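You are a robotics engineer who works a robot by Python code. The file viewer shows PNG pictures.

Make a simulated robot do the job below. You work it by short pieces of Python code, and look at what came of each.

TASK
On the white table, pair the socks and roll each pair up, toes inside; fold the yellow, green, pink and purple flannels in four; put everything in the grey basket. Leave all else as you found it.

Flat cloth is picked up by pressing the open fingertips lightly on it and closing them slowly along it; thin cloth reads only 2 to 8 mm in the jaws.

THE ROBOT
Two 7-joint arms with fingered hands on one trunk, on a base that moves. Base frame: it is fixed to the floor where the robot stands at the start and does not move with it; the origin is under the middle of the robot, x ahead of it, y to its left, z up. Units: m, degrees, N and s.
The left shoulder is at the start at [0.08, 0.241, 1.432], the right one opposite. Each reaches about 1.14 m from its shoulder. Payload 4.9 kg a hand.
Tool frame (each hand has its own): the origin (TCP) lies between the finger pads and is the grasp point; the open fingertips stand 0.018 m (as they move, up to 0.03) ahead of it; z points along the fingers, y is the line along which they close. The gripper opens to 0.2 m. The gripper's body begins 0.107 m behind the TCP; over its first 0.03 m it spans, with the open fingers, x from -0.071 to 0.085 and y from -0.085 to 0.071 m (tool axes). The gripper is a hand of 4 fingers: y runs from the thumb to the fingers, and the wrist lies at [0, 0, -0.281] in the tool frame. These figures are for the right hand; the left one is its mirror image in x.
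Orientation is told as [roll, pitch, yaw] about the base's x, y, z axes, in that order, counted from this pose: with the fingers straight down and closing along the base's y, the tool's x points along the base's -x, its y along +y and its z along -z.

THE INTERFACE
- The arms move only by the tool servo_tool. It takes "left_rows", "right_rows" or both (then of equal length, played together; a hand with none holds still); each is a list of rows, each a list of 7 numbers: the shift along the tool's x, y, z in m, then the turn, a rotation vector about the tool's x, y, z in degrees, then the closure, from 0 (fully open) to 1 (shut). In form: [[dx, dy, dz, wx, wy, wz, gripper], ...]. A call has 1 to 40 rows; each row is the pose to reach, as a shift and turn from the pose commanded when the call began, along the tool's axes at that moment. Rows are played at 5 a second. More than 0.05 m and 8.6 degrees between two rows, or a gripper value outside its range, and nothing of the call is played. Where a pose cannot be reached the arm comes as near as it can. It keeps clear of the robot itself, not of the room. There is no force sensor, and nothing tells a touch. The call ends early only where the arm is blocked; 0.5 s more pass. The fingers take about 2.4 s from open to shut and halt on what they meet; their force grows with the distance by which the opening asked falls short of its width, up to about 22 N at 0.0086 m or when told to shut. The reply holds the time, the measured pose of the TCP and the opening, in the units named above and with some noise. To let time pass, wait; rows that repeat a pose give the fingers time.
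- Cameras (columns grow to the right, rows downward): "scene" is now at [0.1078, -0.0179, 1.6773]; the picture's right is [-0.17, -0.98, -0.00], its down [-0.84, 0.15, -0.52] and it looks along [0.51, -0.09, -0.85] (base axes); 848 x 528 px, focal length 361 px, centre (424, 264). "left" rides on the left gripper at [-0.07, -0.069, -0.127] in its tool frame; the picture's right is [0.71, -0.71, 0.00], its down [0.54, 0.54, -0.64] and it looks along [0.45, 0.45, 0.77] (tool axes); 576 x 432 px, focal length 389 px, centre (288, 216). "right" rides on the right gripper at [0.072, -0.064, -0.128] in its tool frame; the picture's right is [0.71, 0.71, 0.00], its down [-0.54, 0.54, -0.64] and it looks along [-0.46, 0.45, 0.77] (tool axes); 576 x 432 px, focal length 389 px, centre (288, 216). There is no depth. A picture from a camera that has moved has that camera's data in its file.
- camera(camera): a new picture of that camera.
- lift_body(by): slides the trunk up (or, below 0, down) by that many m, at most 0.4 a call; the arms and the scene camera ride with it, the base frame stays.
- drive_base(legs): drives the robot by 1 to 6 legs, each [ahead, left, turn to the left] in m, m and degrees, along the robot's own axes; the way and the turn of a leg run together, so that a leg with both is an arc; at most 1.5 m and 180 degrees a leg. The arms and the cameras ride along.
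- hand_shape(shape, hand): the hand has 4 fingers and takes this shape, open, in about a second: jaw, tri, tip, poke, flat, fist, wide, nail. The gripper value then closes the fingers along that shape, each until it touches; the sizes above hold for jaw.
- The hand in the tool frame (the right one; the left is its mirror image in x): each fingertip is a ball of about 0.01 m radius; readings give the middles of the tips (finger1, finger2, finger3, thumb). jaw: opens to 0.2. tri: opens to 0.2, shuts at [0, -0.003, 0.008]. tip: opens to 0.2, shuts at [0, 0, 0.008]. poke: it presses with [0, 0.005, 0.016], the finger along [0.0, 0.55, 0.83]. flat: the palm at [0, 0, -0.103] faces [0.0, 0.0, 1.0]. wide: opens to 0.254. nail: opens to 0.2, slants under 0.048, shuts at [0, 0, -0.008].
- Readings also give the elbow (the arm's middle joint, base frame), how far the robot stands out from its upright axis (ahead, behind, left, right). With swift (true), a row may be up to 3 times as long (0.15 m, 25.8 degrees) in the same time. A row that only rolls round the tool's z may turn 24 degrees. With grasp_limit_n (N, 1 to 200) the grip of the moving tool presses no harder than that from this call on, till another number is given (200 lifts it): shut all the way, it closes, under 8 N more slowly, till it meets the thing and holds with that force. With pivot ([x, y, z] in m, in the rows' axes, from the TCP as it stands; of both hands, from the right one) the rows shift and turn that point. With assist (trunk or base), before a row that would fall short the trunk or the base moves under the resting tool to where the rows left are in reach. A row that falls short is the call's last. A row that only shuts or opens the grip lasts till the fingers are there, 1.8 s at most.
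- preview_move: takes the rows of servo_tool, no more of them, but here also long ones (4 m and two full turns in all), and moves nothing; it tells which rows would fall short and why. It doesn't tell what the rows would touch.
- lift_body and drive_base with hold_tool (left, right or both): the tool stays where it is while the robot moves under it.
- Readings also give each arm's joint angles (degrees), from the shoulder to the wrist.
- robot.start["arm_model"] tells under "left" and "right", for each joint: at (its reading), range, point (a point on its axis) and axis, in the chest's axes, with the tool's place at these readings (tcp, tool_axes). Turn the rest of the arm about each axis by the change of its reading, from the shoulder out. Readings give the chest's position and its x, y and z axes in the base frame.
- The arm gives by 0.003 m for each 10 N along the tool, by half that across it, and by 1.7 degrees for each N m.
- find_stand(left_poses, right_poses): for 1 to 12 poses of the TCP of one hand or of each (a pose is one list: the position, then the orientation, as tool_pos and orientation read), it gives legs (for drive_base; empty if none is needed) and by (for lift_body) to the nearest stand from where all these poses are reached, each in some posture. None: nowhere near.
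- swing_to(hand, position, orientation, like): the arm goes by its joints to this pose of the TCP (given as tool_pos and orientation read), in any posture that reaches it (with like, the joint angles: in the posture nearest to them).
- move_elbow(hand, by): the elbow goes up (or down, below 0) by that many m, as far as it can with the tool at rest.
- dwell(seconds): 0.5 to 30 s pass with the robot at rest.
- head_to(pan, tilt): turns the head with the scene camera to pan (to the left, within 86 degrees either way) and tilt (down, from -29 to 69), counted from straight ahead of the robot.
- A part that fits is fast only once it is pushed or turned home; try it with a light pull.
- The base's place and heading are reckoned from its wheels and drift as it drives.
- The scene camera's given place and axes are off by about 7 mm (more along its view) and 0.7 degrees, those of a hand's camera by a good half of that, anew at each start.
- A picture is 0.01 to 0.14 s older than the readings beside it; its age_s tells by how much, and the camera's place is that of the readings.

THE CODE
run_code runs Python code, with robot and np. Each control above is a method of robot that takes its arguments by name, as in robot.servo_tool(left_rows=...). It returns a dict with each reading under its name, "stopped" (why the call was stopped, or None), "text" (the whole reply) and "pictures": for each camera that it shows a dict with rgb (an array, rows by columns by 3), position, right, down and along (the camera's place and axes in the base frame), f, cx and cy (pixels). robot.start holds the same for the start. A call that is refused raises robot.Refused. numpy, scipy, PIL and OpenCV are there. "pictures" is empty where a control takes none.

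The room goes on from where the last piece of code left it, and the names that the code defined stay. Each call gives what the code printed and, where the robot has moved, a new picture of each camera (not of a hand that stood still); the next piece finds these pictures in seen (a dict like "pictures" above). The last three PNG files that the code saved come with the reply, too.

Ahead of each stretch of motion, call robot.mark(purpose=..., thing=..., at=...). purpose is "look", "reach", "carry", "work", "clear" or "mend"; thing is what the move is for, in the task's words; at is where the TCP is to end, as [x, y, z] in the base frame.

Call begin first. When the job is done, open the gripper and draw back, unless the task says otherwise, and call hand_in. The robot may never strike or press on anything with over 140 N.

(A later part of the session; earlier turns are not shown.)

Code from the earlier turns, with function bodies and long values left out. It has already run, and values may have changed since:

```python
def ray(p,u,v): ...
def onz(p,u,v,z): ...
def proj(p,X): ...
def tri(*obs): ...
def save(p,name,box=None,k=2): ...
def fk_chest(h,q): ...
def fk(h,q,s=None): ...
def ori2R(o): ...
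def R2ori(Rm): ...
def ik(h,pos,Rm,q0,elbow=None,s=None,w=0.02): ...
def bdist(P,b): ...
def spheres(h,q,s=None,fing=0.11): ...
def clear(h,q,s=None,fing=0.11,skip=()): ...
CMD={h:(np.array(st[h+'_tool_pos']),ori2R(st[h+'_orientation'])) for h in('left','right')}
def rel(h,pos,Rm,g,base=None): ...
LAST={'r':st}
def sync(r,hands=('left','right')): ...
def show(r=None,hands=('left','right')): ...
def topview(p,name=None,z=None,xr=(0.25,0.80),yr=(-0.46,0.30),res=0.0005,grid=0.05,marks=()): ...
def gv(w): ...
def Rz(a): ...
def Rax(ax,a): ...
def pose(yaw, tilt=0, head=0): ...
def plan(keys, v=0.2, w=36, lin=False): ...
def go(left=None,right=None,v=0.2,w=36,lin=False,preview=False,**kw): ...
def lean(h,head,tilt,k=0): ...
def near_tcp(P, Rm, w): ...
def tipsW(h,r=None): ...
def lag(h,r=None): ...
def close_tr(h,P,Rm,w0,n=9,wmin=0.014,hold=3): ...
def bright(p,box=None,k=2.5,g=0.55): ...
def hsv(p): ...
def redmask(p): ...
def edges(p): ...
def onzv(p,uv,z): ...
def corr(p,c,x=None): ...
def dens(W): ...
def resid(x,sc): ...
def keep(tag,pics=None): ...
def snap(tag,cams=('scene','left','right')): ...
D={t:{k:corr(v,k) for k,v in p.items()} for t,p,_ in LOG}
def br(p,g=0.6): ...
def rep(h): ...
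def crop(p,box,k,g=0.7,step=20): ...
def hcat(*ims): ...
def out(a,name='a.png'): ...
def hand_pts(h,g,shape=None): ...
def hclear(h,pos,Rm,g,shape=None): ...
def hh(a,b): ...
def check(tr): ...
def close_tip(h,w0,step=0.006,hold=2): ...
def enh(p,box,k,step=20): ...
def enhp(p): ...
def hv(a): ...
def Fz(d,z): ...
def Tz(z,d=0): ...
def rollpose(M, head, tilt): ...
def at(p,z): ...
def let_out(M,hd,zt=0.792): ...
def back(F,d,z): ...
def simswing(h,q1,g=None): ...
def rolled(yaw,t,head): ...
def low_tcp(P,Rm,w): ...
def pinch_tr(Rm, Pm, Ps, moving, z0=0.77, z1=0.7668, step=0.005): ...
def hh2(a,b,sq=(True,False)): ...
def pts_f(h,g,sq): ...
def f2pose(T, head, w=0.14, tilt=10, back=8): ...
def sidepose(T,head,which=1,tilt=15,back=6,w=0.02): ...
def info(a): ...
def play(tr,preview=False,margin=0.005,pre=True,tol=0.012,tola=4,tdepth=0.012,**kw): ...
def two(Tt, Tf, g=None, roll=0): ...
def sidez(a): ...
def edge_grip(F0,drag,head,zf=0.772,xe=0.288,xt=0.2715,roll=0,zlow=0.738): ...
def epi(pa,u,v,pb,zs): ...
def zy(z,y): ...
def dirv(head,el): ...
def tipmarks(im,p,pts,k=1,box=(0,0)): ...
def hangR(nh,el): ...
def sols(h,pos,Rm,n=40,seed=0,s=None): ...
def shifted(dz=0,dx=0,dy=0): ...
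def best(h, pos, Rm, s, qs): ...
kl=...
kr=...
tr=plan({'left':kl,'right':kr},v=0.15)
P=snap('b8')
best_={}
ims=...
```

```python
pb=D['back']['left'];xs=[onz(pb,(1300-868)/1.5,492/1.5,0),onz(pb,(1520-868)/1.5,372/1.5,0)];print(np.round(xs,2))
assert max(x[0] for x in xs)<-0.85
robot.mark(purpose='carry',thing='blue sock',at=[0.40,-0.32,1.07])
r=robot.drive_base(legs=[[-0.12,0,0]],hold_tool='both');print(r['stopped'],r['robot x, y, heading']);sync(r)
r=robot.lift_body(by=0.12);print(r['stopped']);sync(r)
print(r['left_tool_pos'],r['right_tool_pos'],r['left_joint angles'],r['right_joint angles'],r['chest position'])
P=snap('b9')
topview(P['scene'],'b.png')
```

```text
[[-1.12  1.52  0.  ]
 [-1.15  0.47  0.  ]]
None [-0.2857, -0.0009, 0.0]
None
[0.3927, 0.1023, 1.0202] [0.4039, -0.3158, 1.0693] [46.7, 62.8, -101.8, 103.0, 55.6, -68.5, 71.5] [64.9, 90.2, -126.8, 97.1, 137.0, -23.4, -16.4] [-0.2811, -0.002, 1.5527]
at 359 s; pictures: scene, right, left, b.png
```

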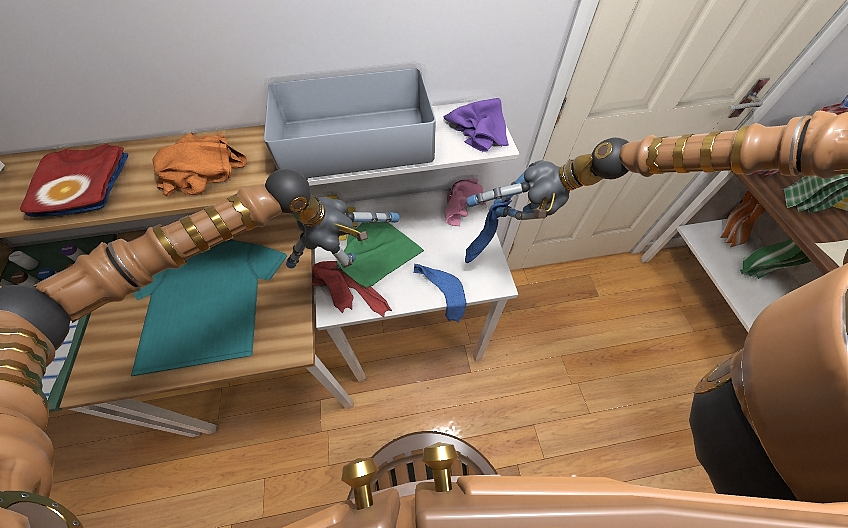

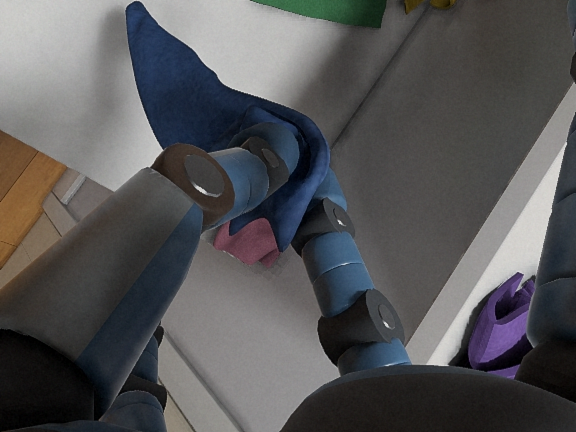

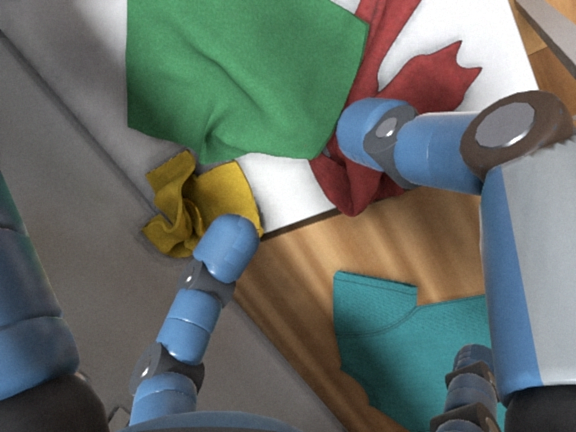

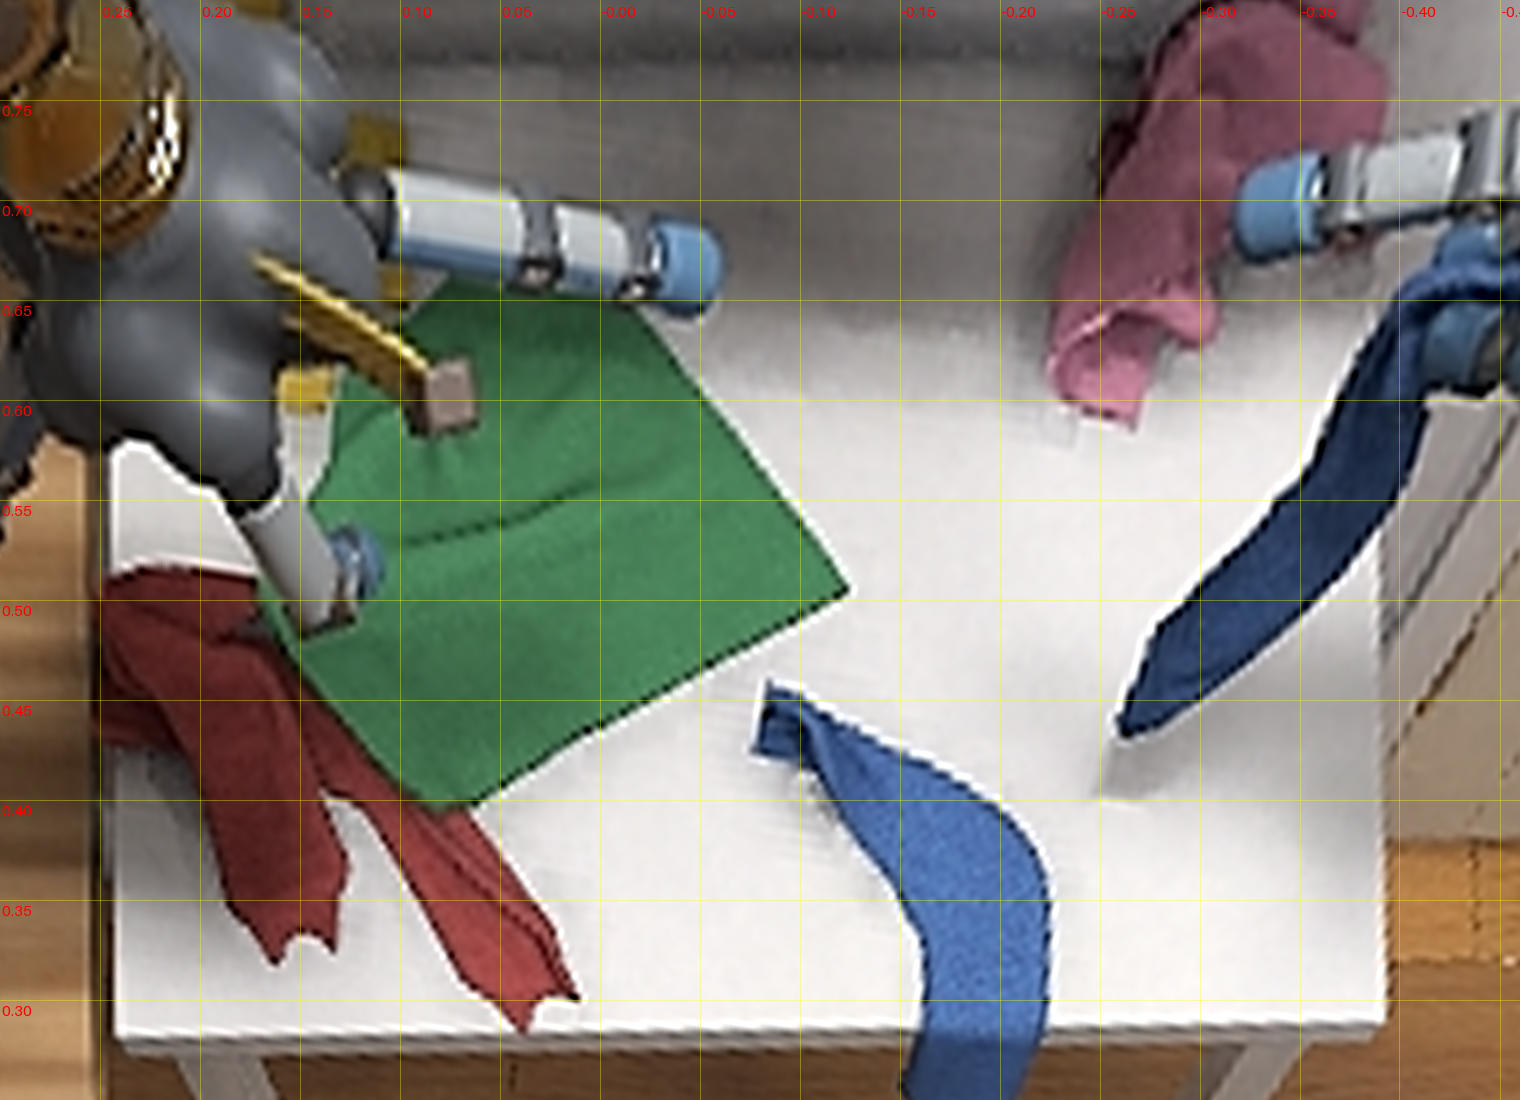

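```python
Rh=zy(dirv(-50,-52),hv(30))
robot.mark(purpose='carry',thing='blue sock',at=[0.43,-0.14,1.06])
kr=[((0.42,-0.24,1.075),zy(dirv(20,-70),hv(22)),None),((0.43,-0.14,1.06),Rh,None)]
kl=[((0.36,0.24,1.0),pose(-105,28,-45),None),((0.33,0.36,0.97),pose(-130,35,-45),None)]
tr=plan({'left':kl,'right':kr},v=0.15);print(min(hh(a,b) for a,b in zip(tr['left'],tr['right'])))
play(tr)
P=snap('b10');print(LAST['r']['right_joint angles'],LAST['r']['left_joint angles'])
out(hcat(bright(P['right'],None,1.5,0.55),bright(P['left'],None,1.5,0.55)),'a.png')
out(crop(P['scene'],(360,150,520,340),5,0.7,20),'b.png')
```

```text
0.17746955484162294
[14.7, 92.4, -128.9, 97.4, 59.7, -80.4, 62.9] [77.4, 77.2, -127.0, 104.1, 75.2, -24.0, -10.0]
at 363 s; pictures: scene, right, left, a.png, b.png
```

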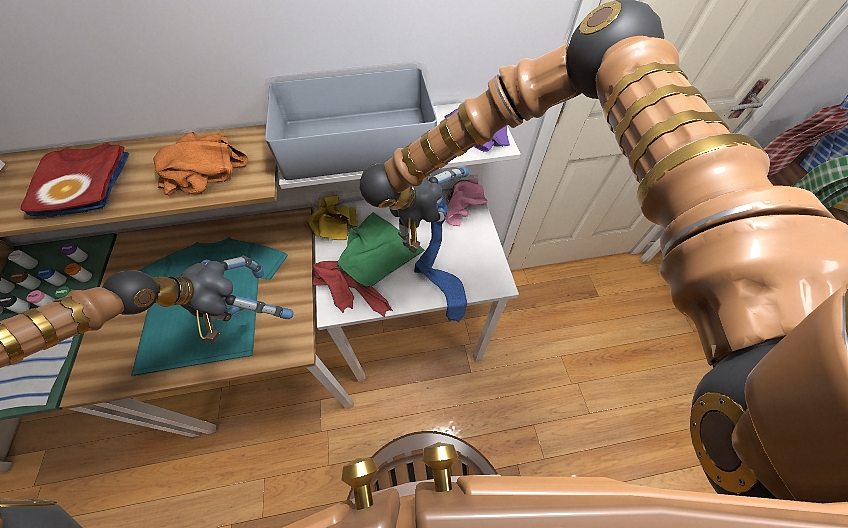

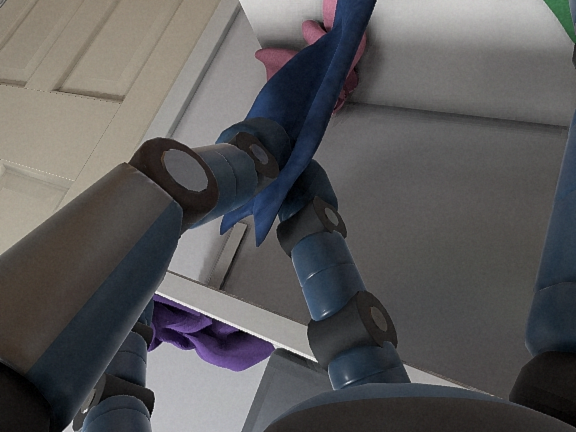

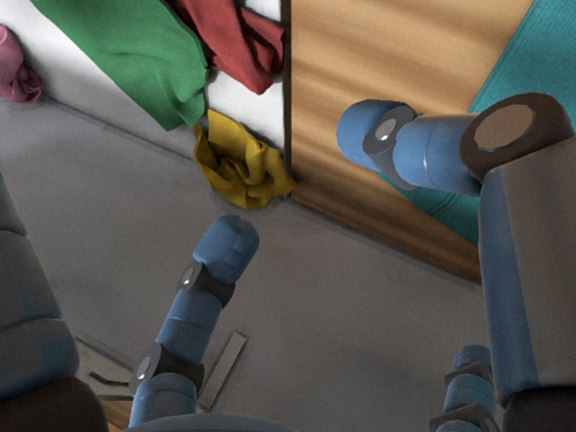

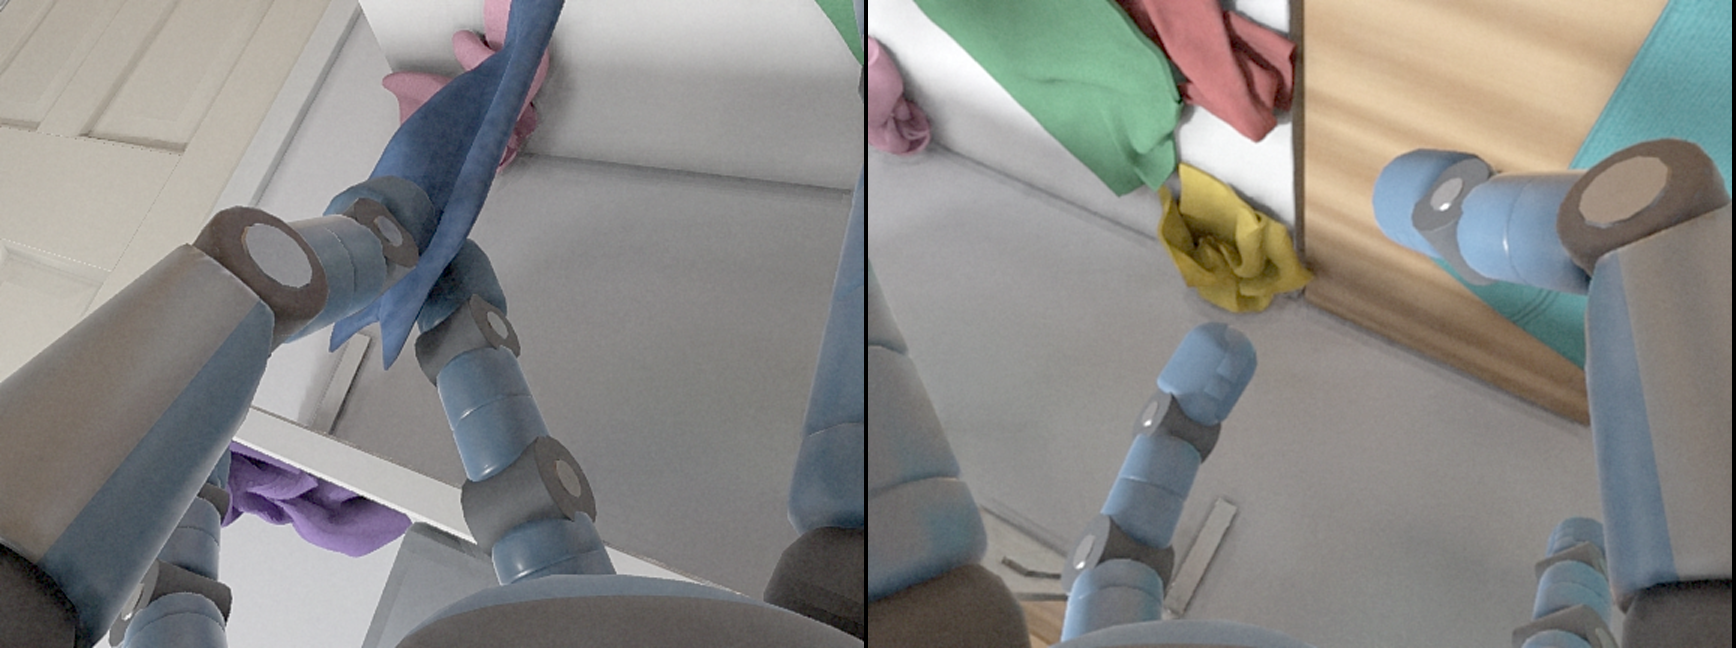

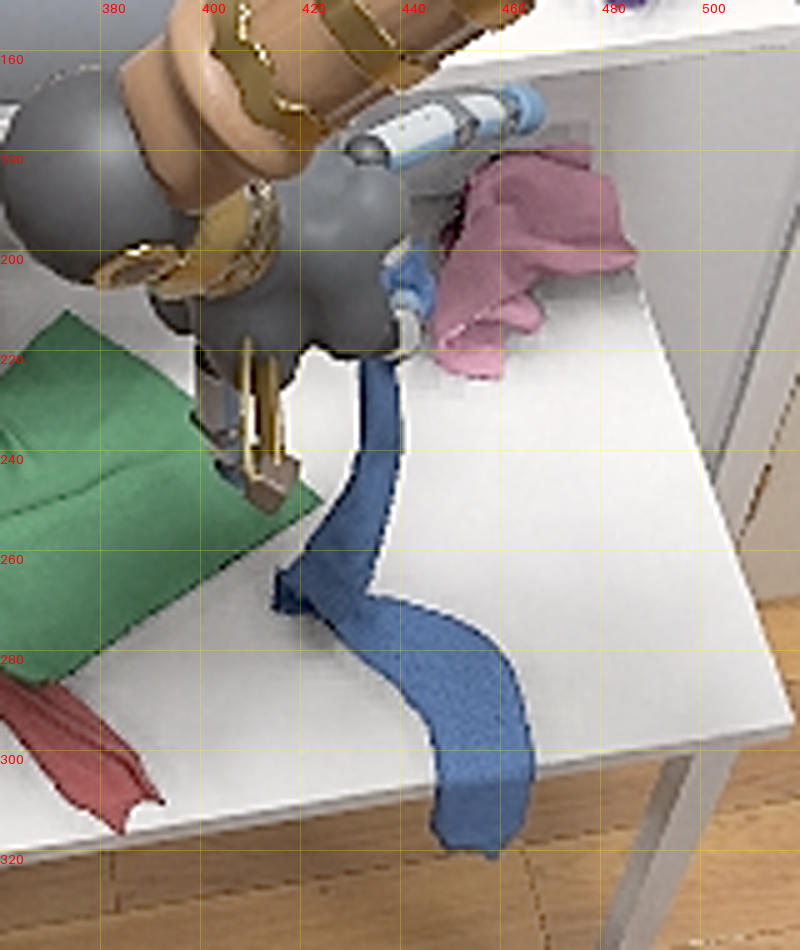

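```python
Rend=Rax(dirv(-25,-45),12)@pose(-115,45,-25)
print(sidez((np.array([0.235,-0.187,0.785]),Rend)))
kr=[((0.44,-0.10,1.057),None,None),((0.412,-0.118,1.015),zy(dirv(-45,-52),hv(28)),None),((0.345,-0.162,0.925),zy(dirv(-38,-50),hv(15)),None),((0.285,-0.183,0.845),zy(dirv(-30,-47),hv(0)),None),((0.236,-0.187,0.787),Rend,None)]
tr=plan({'right':kr},v=0.13)
play(tr)
P=snap('b11');print(LAST['r']['right_joint angles'])
out(bright(P['right'],None,1.5,0.55),'a.png')
topview(P['scene'],'b.png',xr=(0.2,0.6),yr=(-0.45,0.1))
```

```text
[[0.307, -0.064, 0.815], [0.148, -0.303, 0.772]]
near: {('right', 'table'): (0.012, 'side', 16)}
[46.2, 47.0, -141.8, 95.8, -9.5, -83.8, 139.2]
at 371 s; pictures: scene, right, a.png, b.png
```

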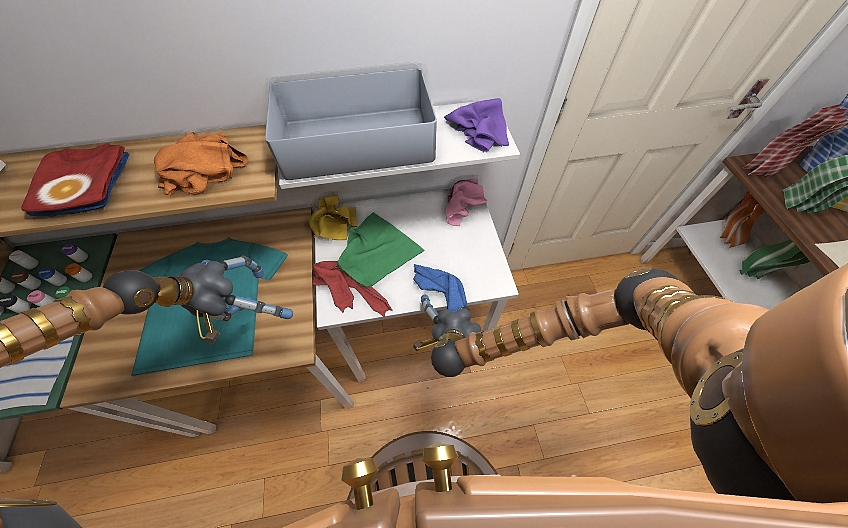

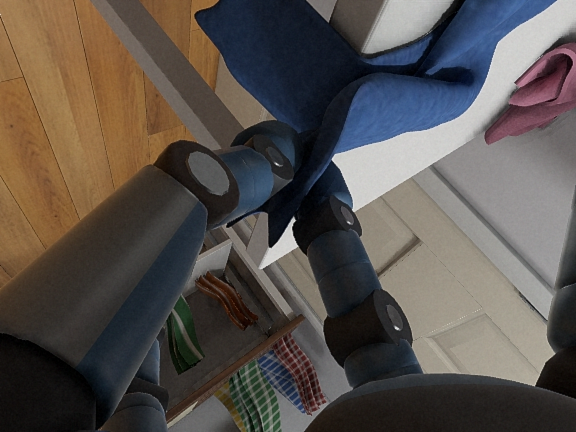

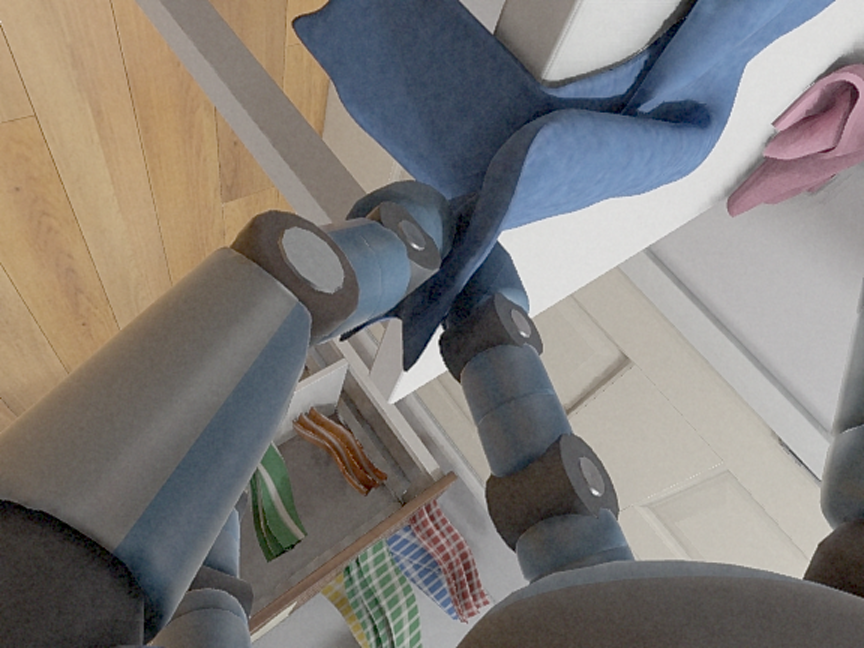

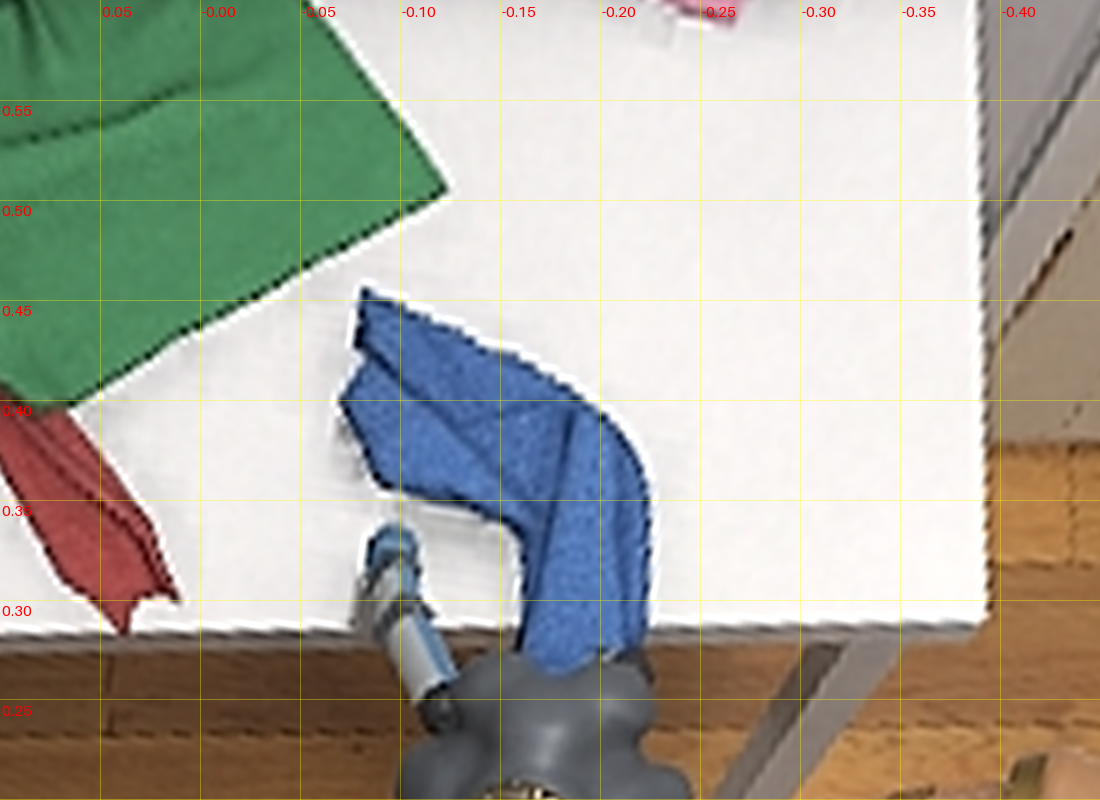

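```python
def avgsnap(c,n=5):
    ps=[robot.camera(camera=c)['pictures'][c] for _ in range(n)];p=dict(ps[-1]);p['rgb']=np.mean([x['rgb'].astype(float) for x in ps],0).round().astype(np.uint8)
    return keep('_avg',{c:p})[c]
ps=avgsnap('scene')
out(enh(ps,(400,250,480,330),13),'a.png')
```

```text
at 371 s; pictures: a.png
```

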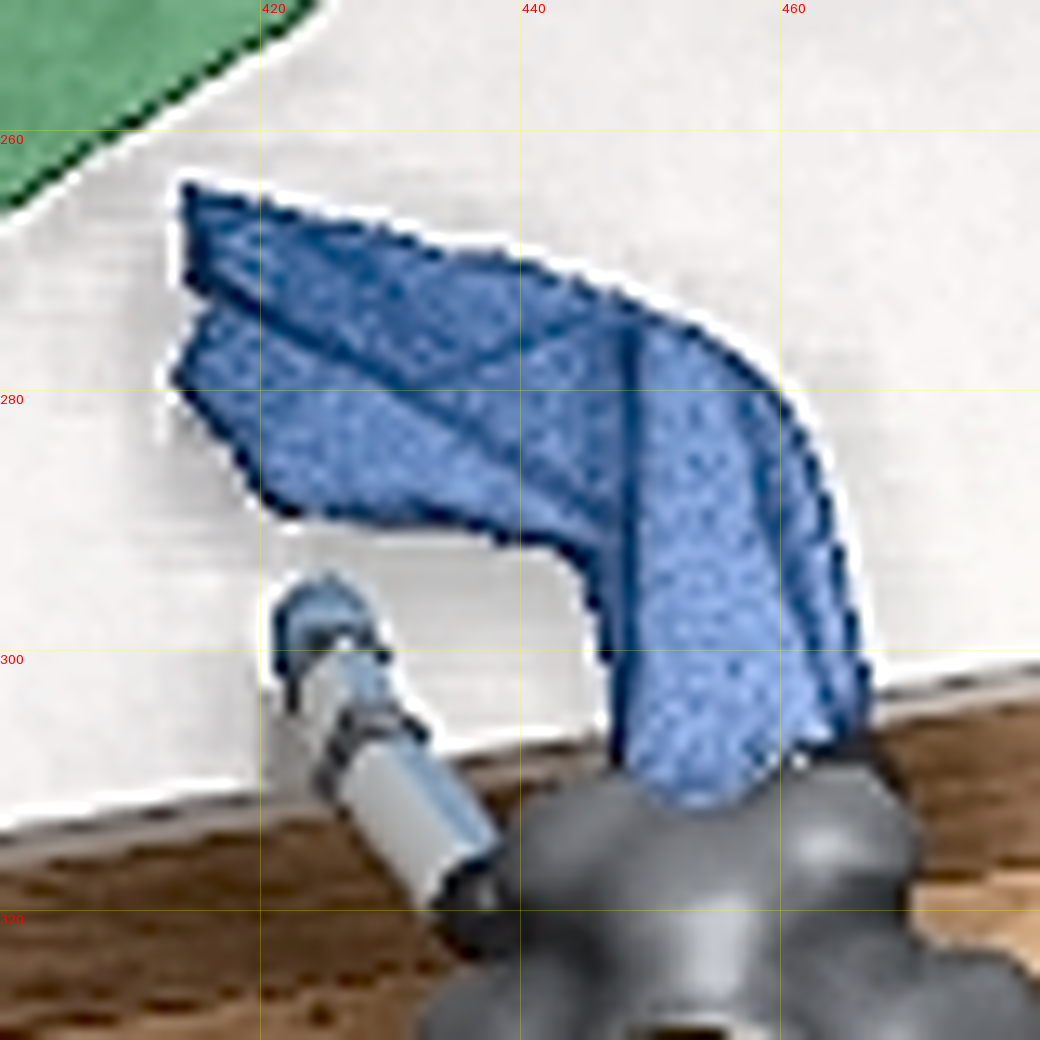

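```python
p,Rm=CMD['right']
robot.mark(purpose='reach',thing='blue socks',at=[0.28,-0.2,0.78])
a1=two((0.245,-0.225,0.80),(0.305,-0.195,0.825),roll=8)
kr=[(p+np.array([0,0,-0.008]),None,gv(0.045),0.8),(p-0.05*Rm[:,2]+np.array([0,0,-0.025]),None,gv(0.05)),((0.215,-0.20,0.85),pose(-90,32,0),gv(0.05)),((0.275,-0.21,0.85),pose(-65,20,25),gv(0.05))]
tr=plan({'right':kr},v=0.15);play(tr)
P=snap('b12');print(LAST['r']['right_joint angles'])
out(bright(P['right'],None,2,0.55),'a.png')
topview(P['scene'],'b.png',xr=(0.2,0.6),yr=(-0.45,0.1))
```

```text
near: {('right', 'table'): (0.021, 'side', 2)}
[45.4, 76.8, -143.1, 105.5, 26.0, -38.7, 77.8]
at 376 s; pictures: scene, right, a.png, b.png
```

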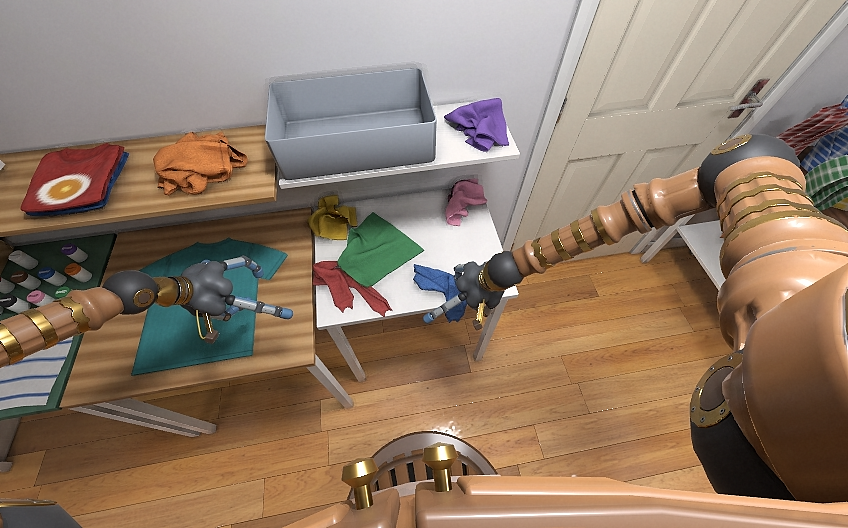

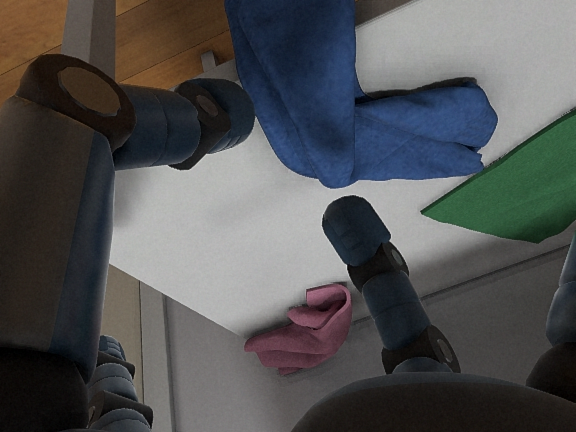

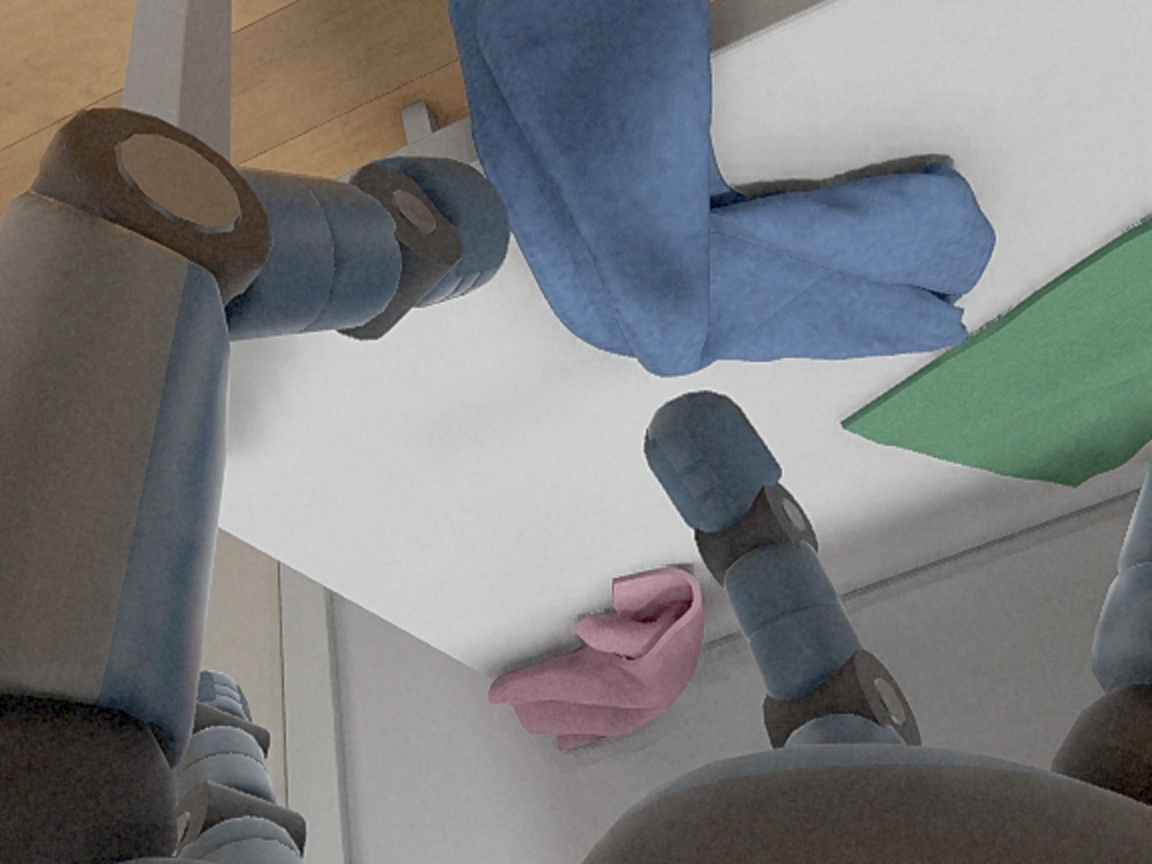

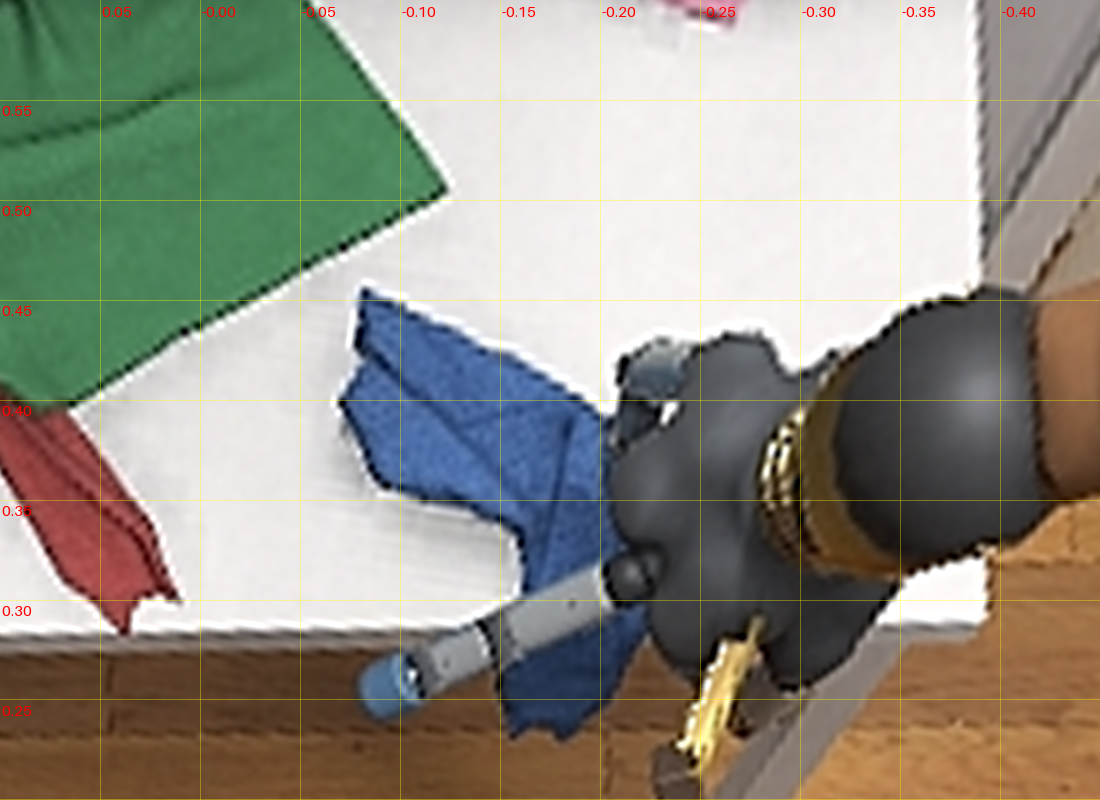

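```python
def thumb_at(T,head,tilt=28,w=0.03,roll=0):
    Rm=pose(head-90,tilt,head)
    if roll: Rm=Rax(Rm[:,1],roll)@Rm
    return np.array(T,float)-Rm@np.array([0,-(0.01+w/2),0.008]),Rm,gv(w)
robot.mark(purpose='work',thing='blue socks',at=[0.345,-0.265,0.79])
kr=[thumb_at((0.298,-0.186,0.80),20),(*thumb_at((0.298,-0.186,0.7715),20),0.7),(*thumb_at((0.314,-0.222,0.7715),38),0.7),(*thumb_at((0.337,-0.27,0.7715),62),0.9),(*thumb_at((0.33,-0.28,0.80),60),0.5),thumb_at((0.265,-0.35,0.81),45,w=0.05)]
tr=plan({'right':kr},v=0.15);play(tr)
P=snap('b13');print(LAST['r']['right_joint angles'])
out(bright(P['right'],None,2,0.55),'a.png')
topview(P['scene'],'b.png',xr=(0.2,0.6),yr=(-0.45,0.1))
```

```text
near: {('right', 'table'): (-0.001, 'finger', 5)}
[75.3, 65.5, -132.9, 95.6, 57.5, -27.0, -5.4]
at 382 s; pictures: scene, right, a.png, b.png
```

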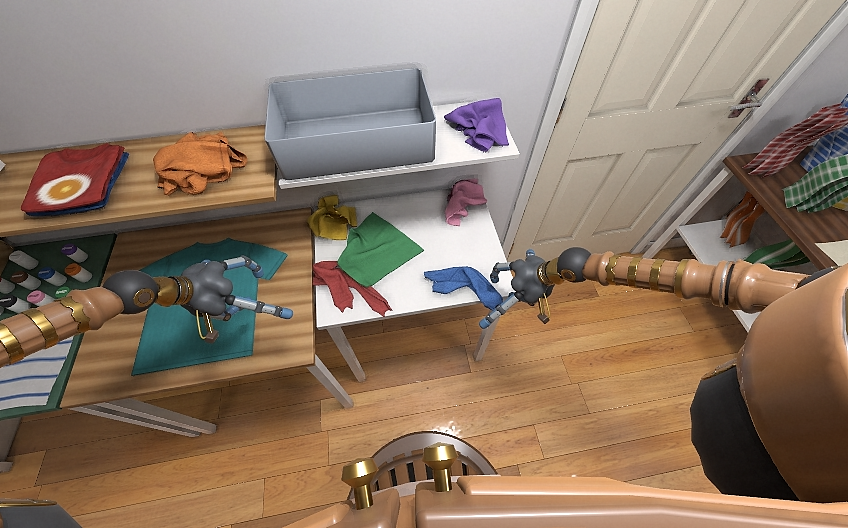

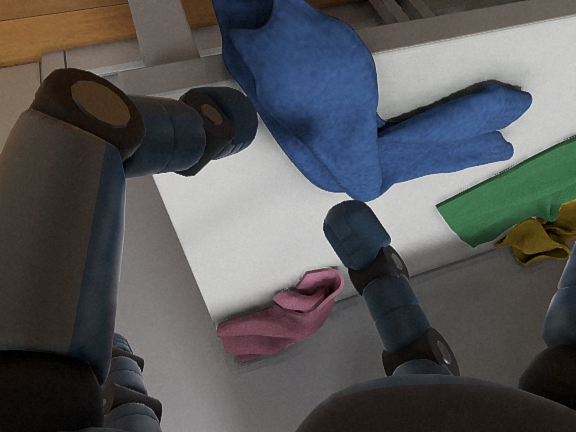

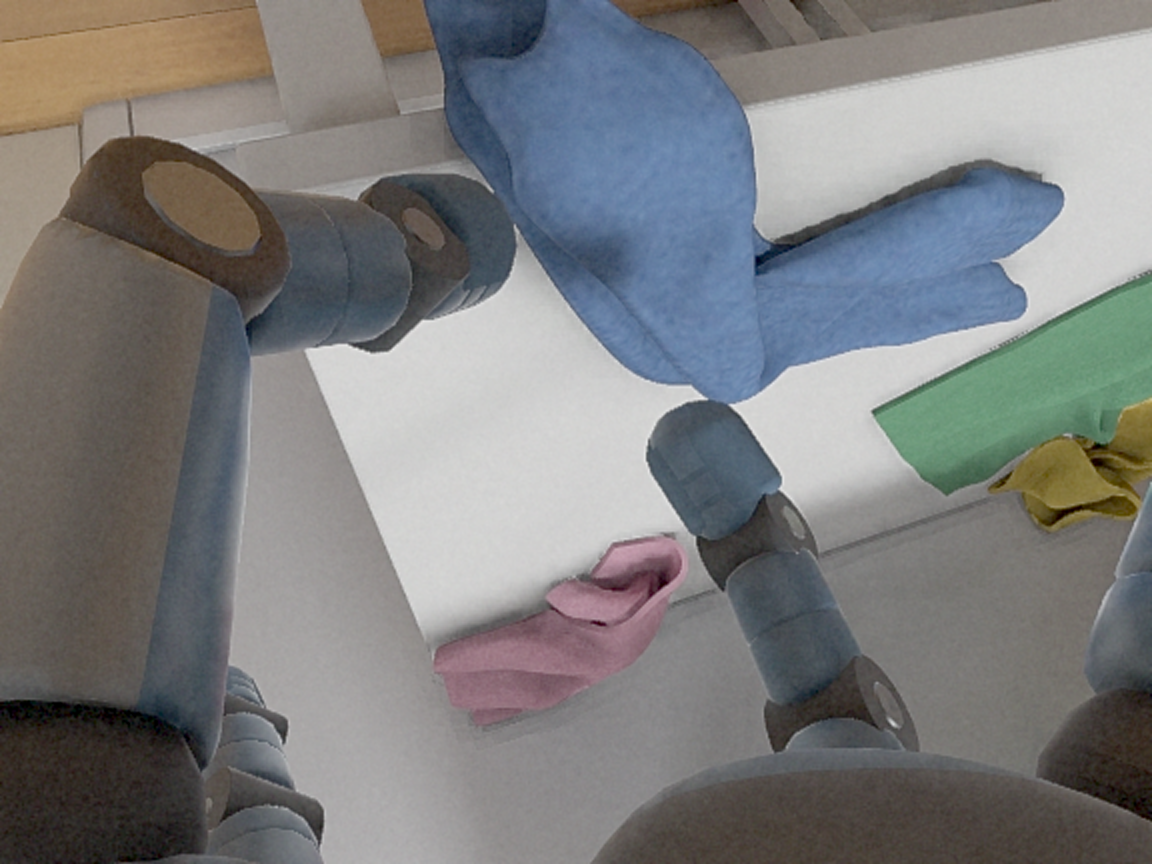

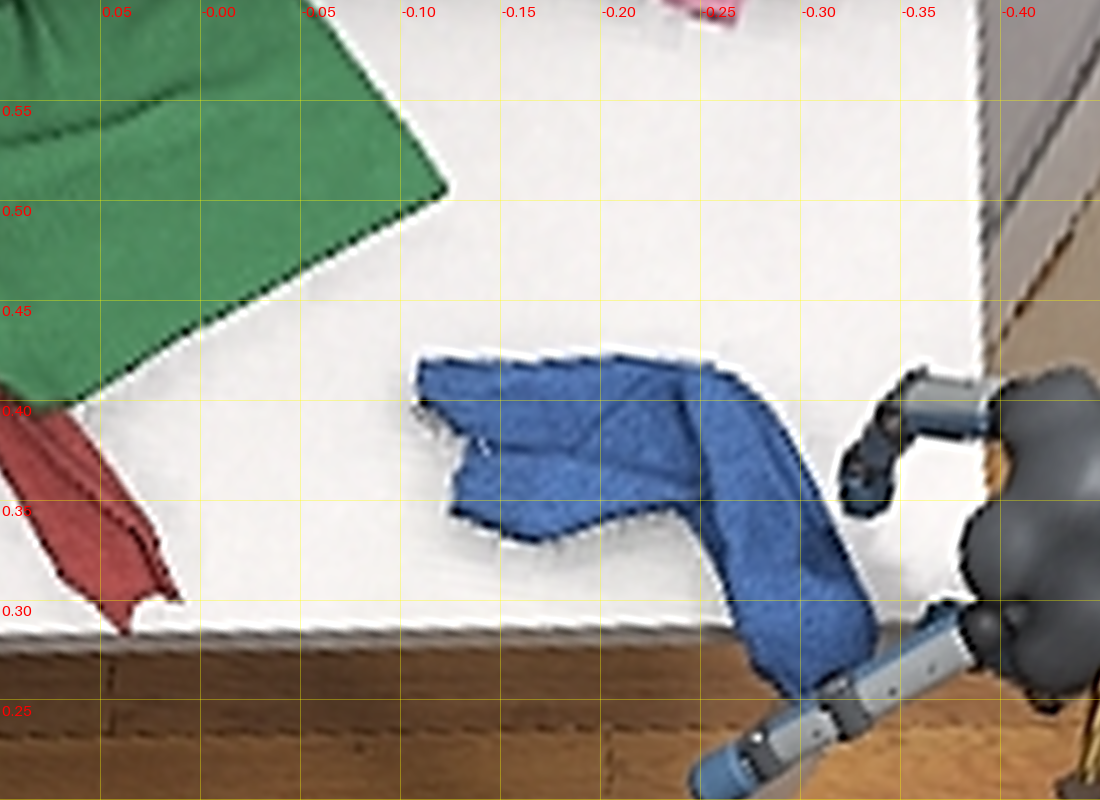

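```python
HD=35
def P2(E,a,z,hd=None): return at(np.array([E[0],E[1],0])+a*hv(HD if hd is None else hd),z)
E=(0.285,-0.305)
robot.mark(purpose='reach',thing='blue socks',at=[0.275,-0.31,0.765])
kr=[two(P2(E,-0.085,0.735),P2(E,0.0,0.815),roll=-4),two(P2(E,-0.068,0.703),P2(E,0.015,0.795),roll=-4),(*two(P2(E,-0.04,0.712),P2(E,0.012,0.785),roll=-4),0.6)]
tr=plan({'right':kr},v=0.15);play(tr)
P=snap('b14');print(LAST['r']['right_joint angles'])
out(tipmarks(bright(P['right'],None,2,0.55),P['right'],[P2(E,0,0.7627)],2),'a.png')
topview(P['scene'],'b.png',xr=(0.2,0.6),yr=(-0.45,0.1))
```

```text
near: {('right', 'table'): (0.008, 'side', 7)}
[90.7, 47.1, -140.6, 78.3, 39.9, 8.7, -3.0]
at 385 s; pictures: scene, right, a.png, b.png
```

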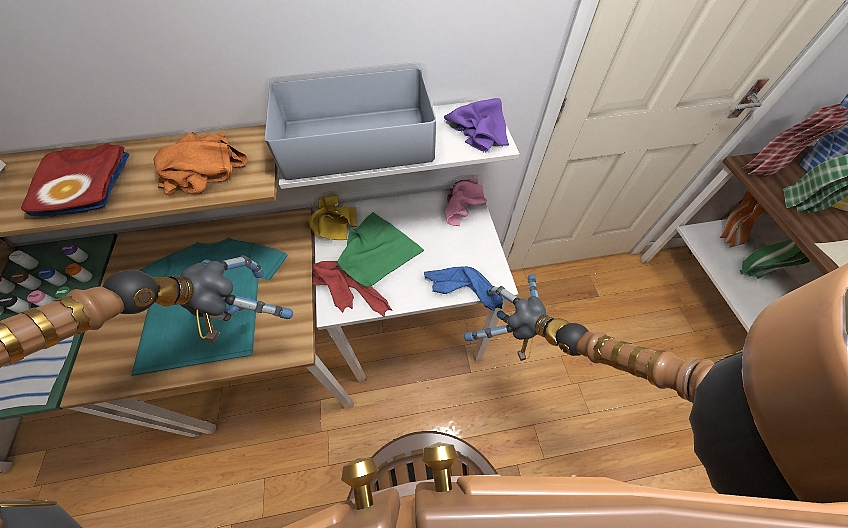

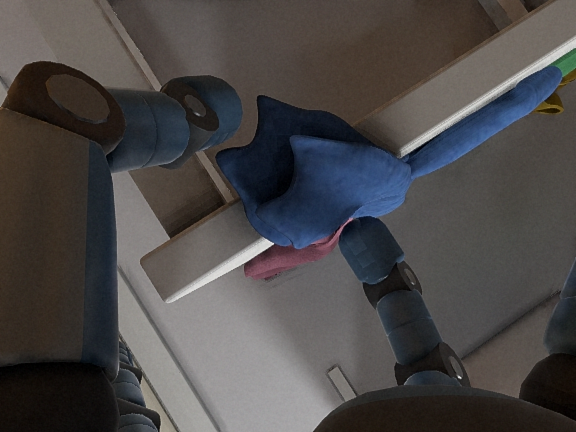

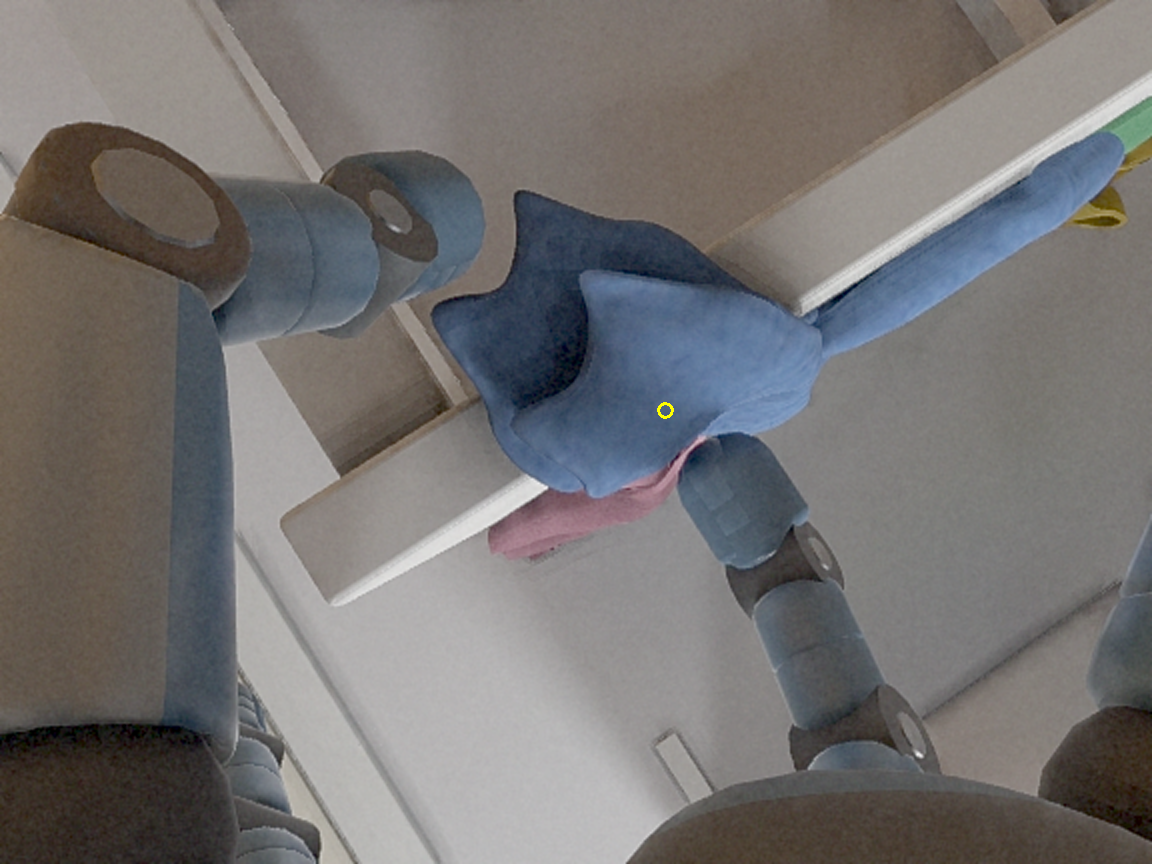

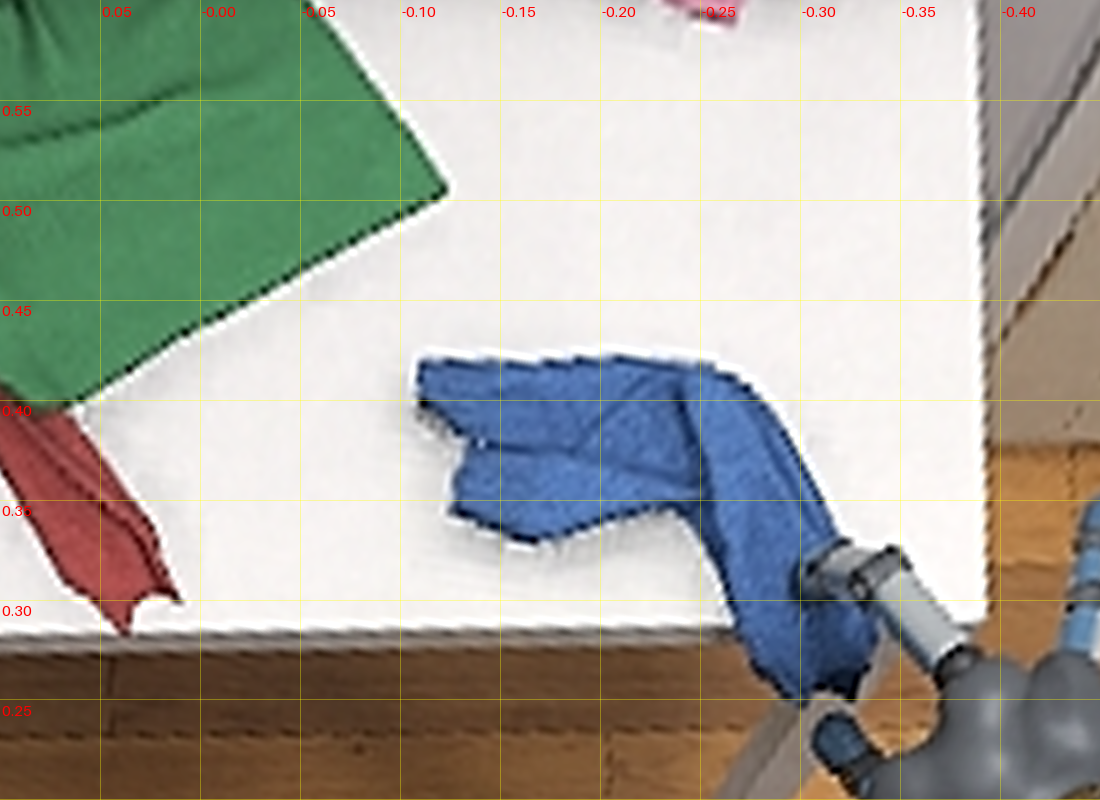

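```python
pr_=P['right'];ps=P['scene']
out(crop(ps,(475,285,515,320),22,0.7,5),'a.png')
for nm,uv in dict(t2a=(291,137),t2n=(289,190),t2b=(257,210),t1a=(259,97),t1n=(251,143),t1b=(217,155)).items():
    o,d=ray(pr_,*uv);print(nm,[((o+d*t).round(3).tolist(),proj(ps,o+d*t).round(1).tolist()) for t in (0.14,0.155,0.17)])
for uv in ((167,302),(400,157),(270,240)):
    o,d=ray(pr_,*uv);print('edge',onz(pr_,*uv,0.7627).round(4),o.round(3))
```

```text
t2a [([0.241, -0.313, 0.735], [496.5, 315.9]), ([0.255, -0.31, 0.732], [494.3, 312.3]), ([0.27, -0.307, 0.729], [492.1, 308.8])]
t2n [([0.245, -0.323, 0.75], [500.2, 312.3]), ([0.26, -0.321, 0.748], [498.3, 308.3]), ([0.275, -0.319, 0.747], [496.4, 304.4])]
t2b [([0.246, -0.336, 0.75], [504.2, 311.4]), ([0.261, -0.336, 0.748], [502.7, 307.4]), ([0.276, -0.336, 0.747], [501.3, 303.4])]
t1a [([0.237, -0.315, 0.718], [496.7, 319.1]), ([0.251, -0.313, 0.713], [494.6, 315.8]), ([0.265, -0.31, 0.708], [492.4, 312.7])]
t1n [([0.242, -0.326, 0.729], [500.1, 315.9]), ([0.256, -0.324, 0.725], [498.2, 312.3]), ([0.271, -0.323, 0.721], [496.4, 308.8])]
t1b [([0.242, -0.338, 0.726], [503.7, 315.6]), ([0.256, -0.338, 0.722], [502.2, 312.0]), ([0.271, -0.338, 0.718], [500.7, 308.5])]
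edge [ 0.1292 -0.3462  0.7627] [ 0.107 -0.34   0.763]
edge [ 0.1463 -0.3232  0.7627] [ 0.107 -0.34   0.763]
edge [ 0.1424 -0.3393  0.7627] [ 0.107 -0.34   0.763]
at 385 s; pictures: a.png
```

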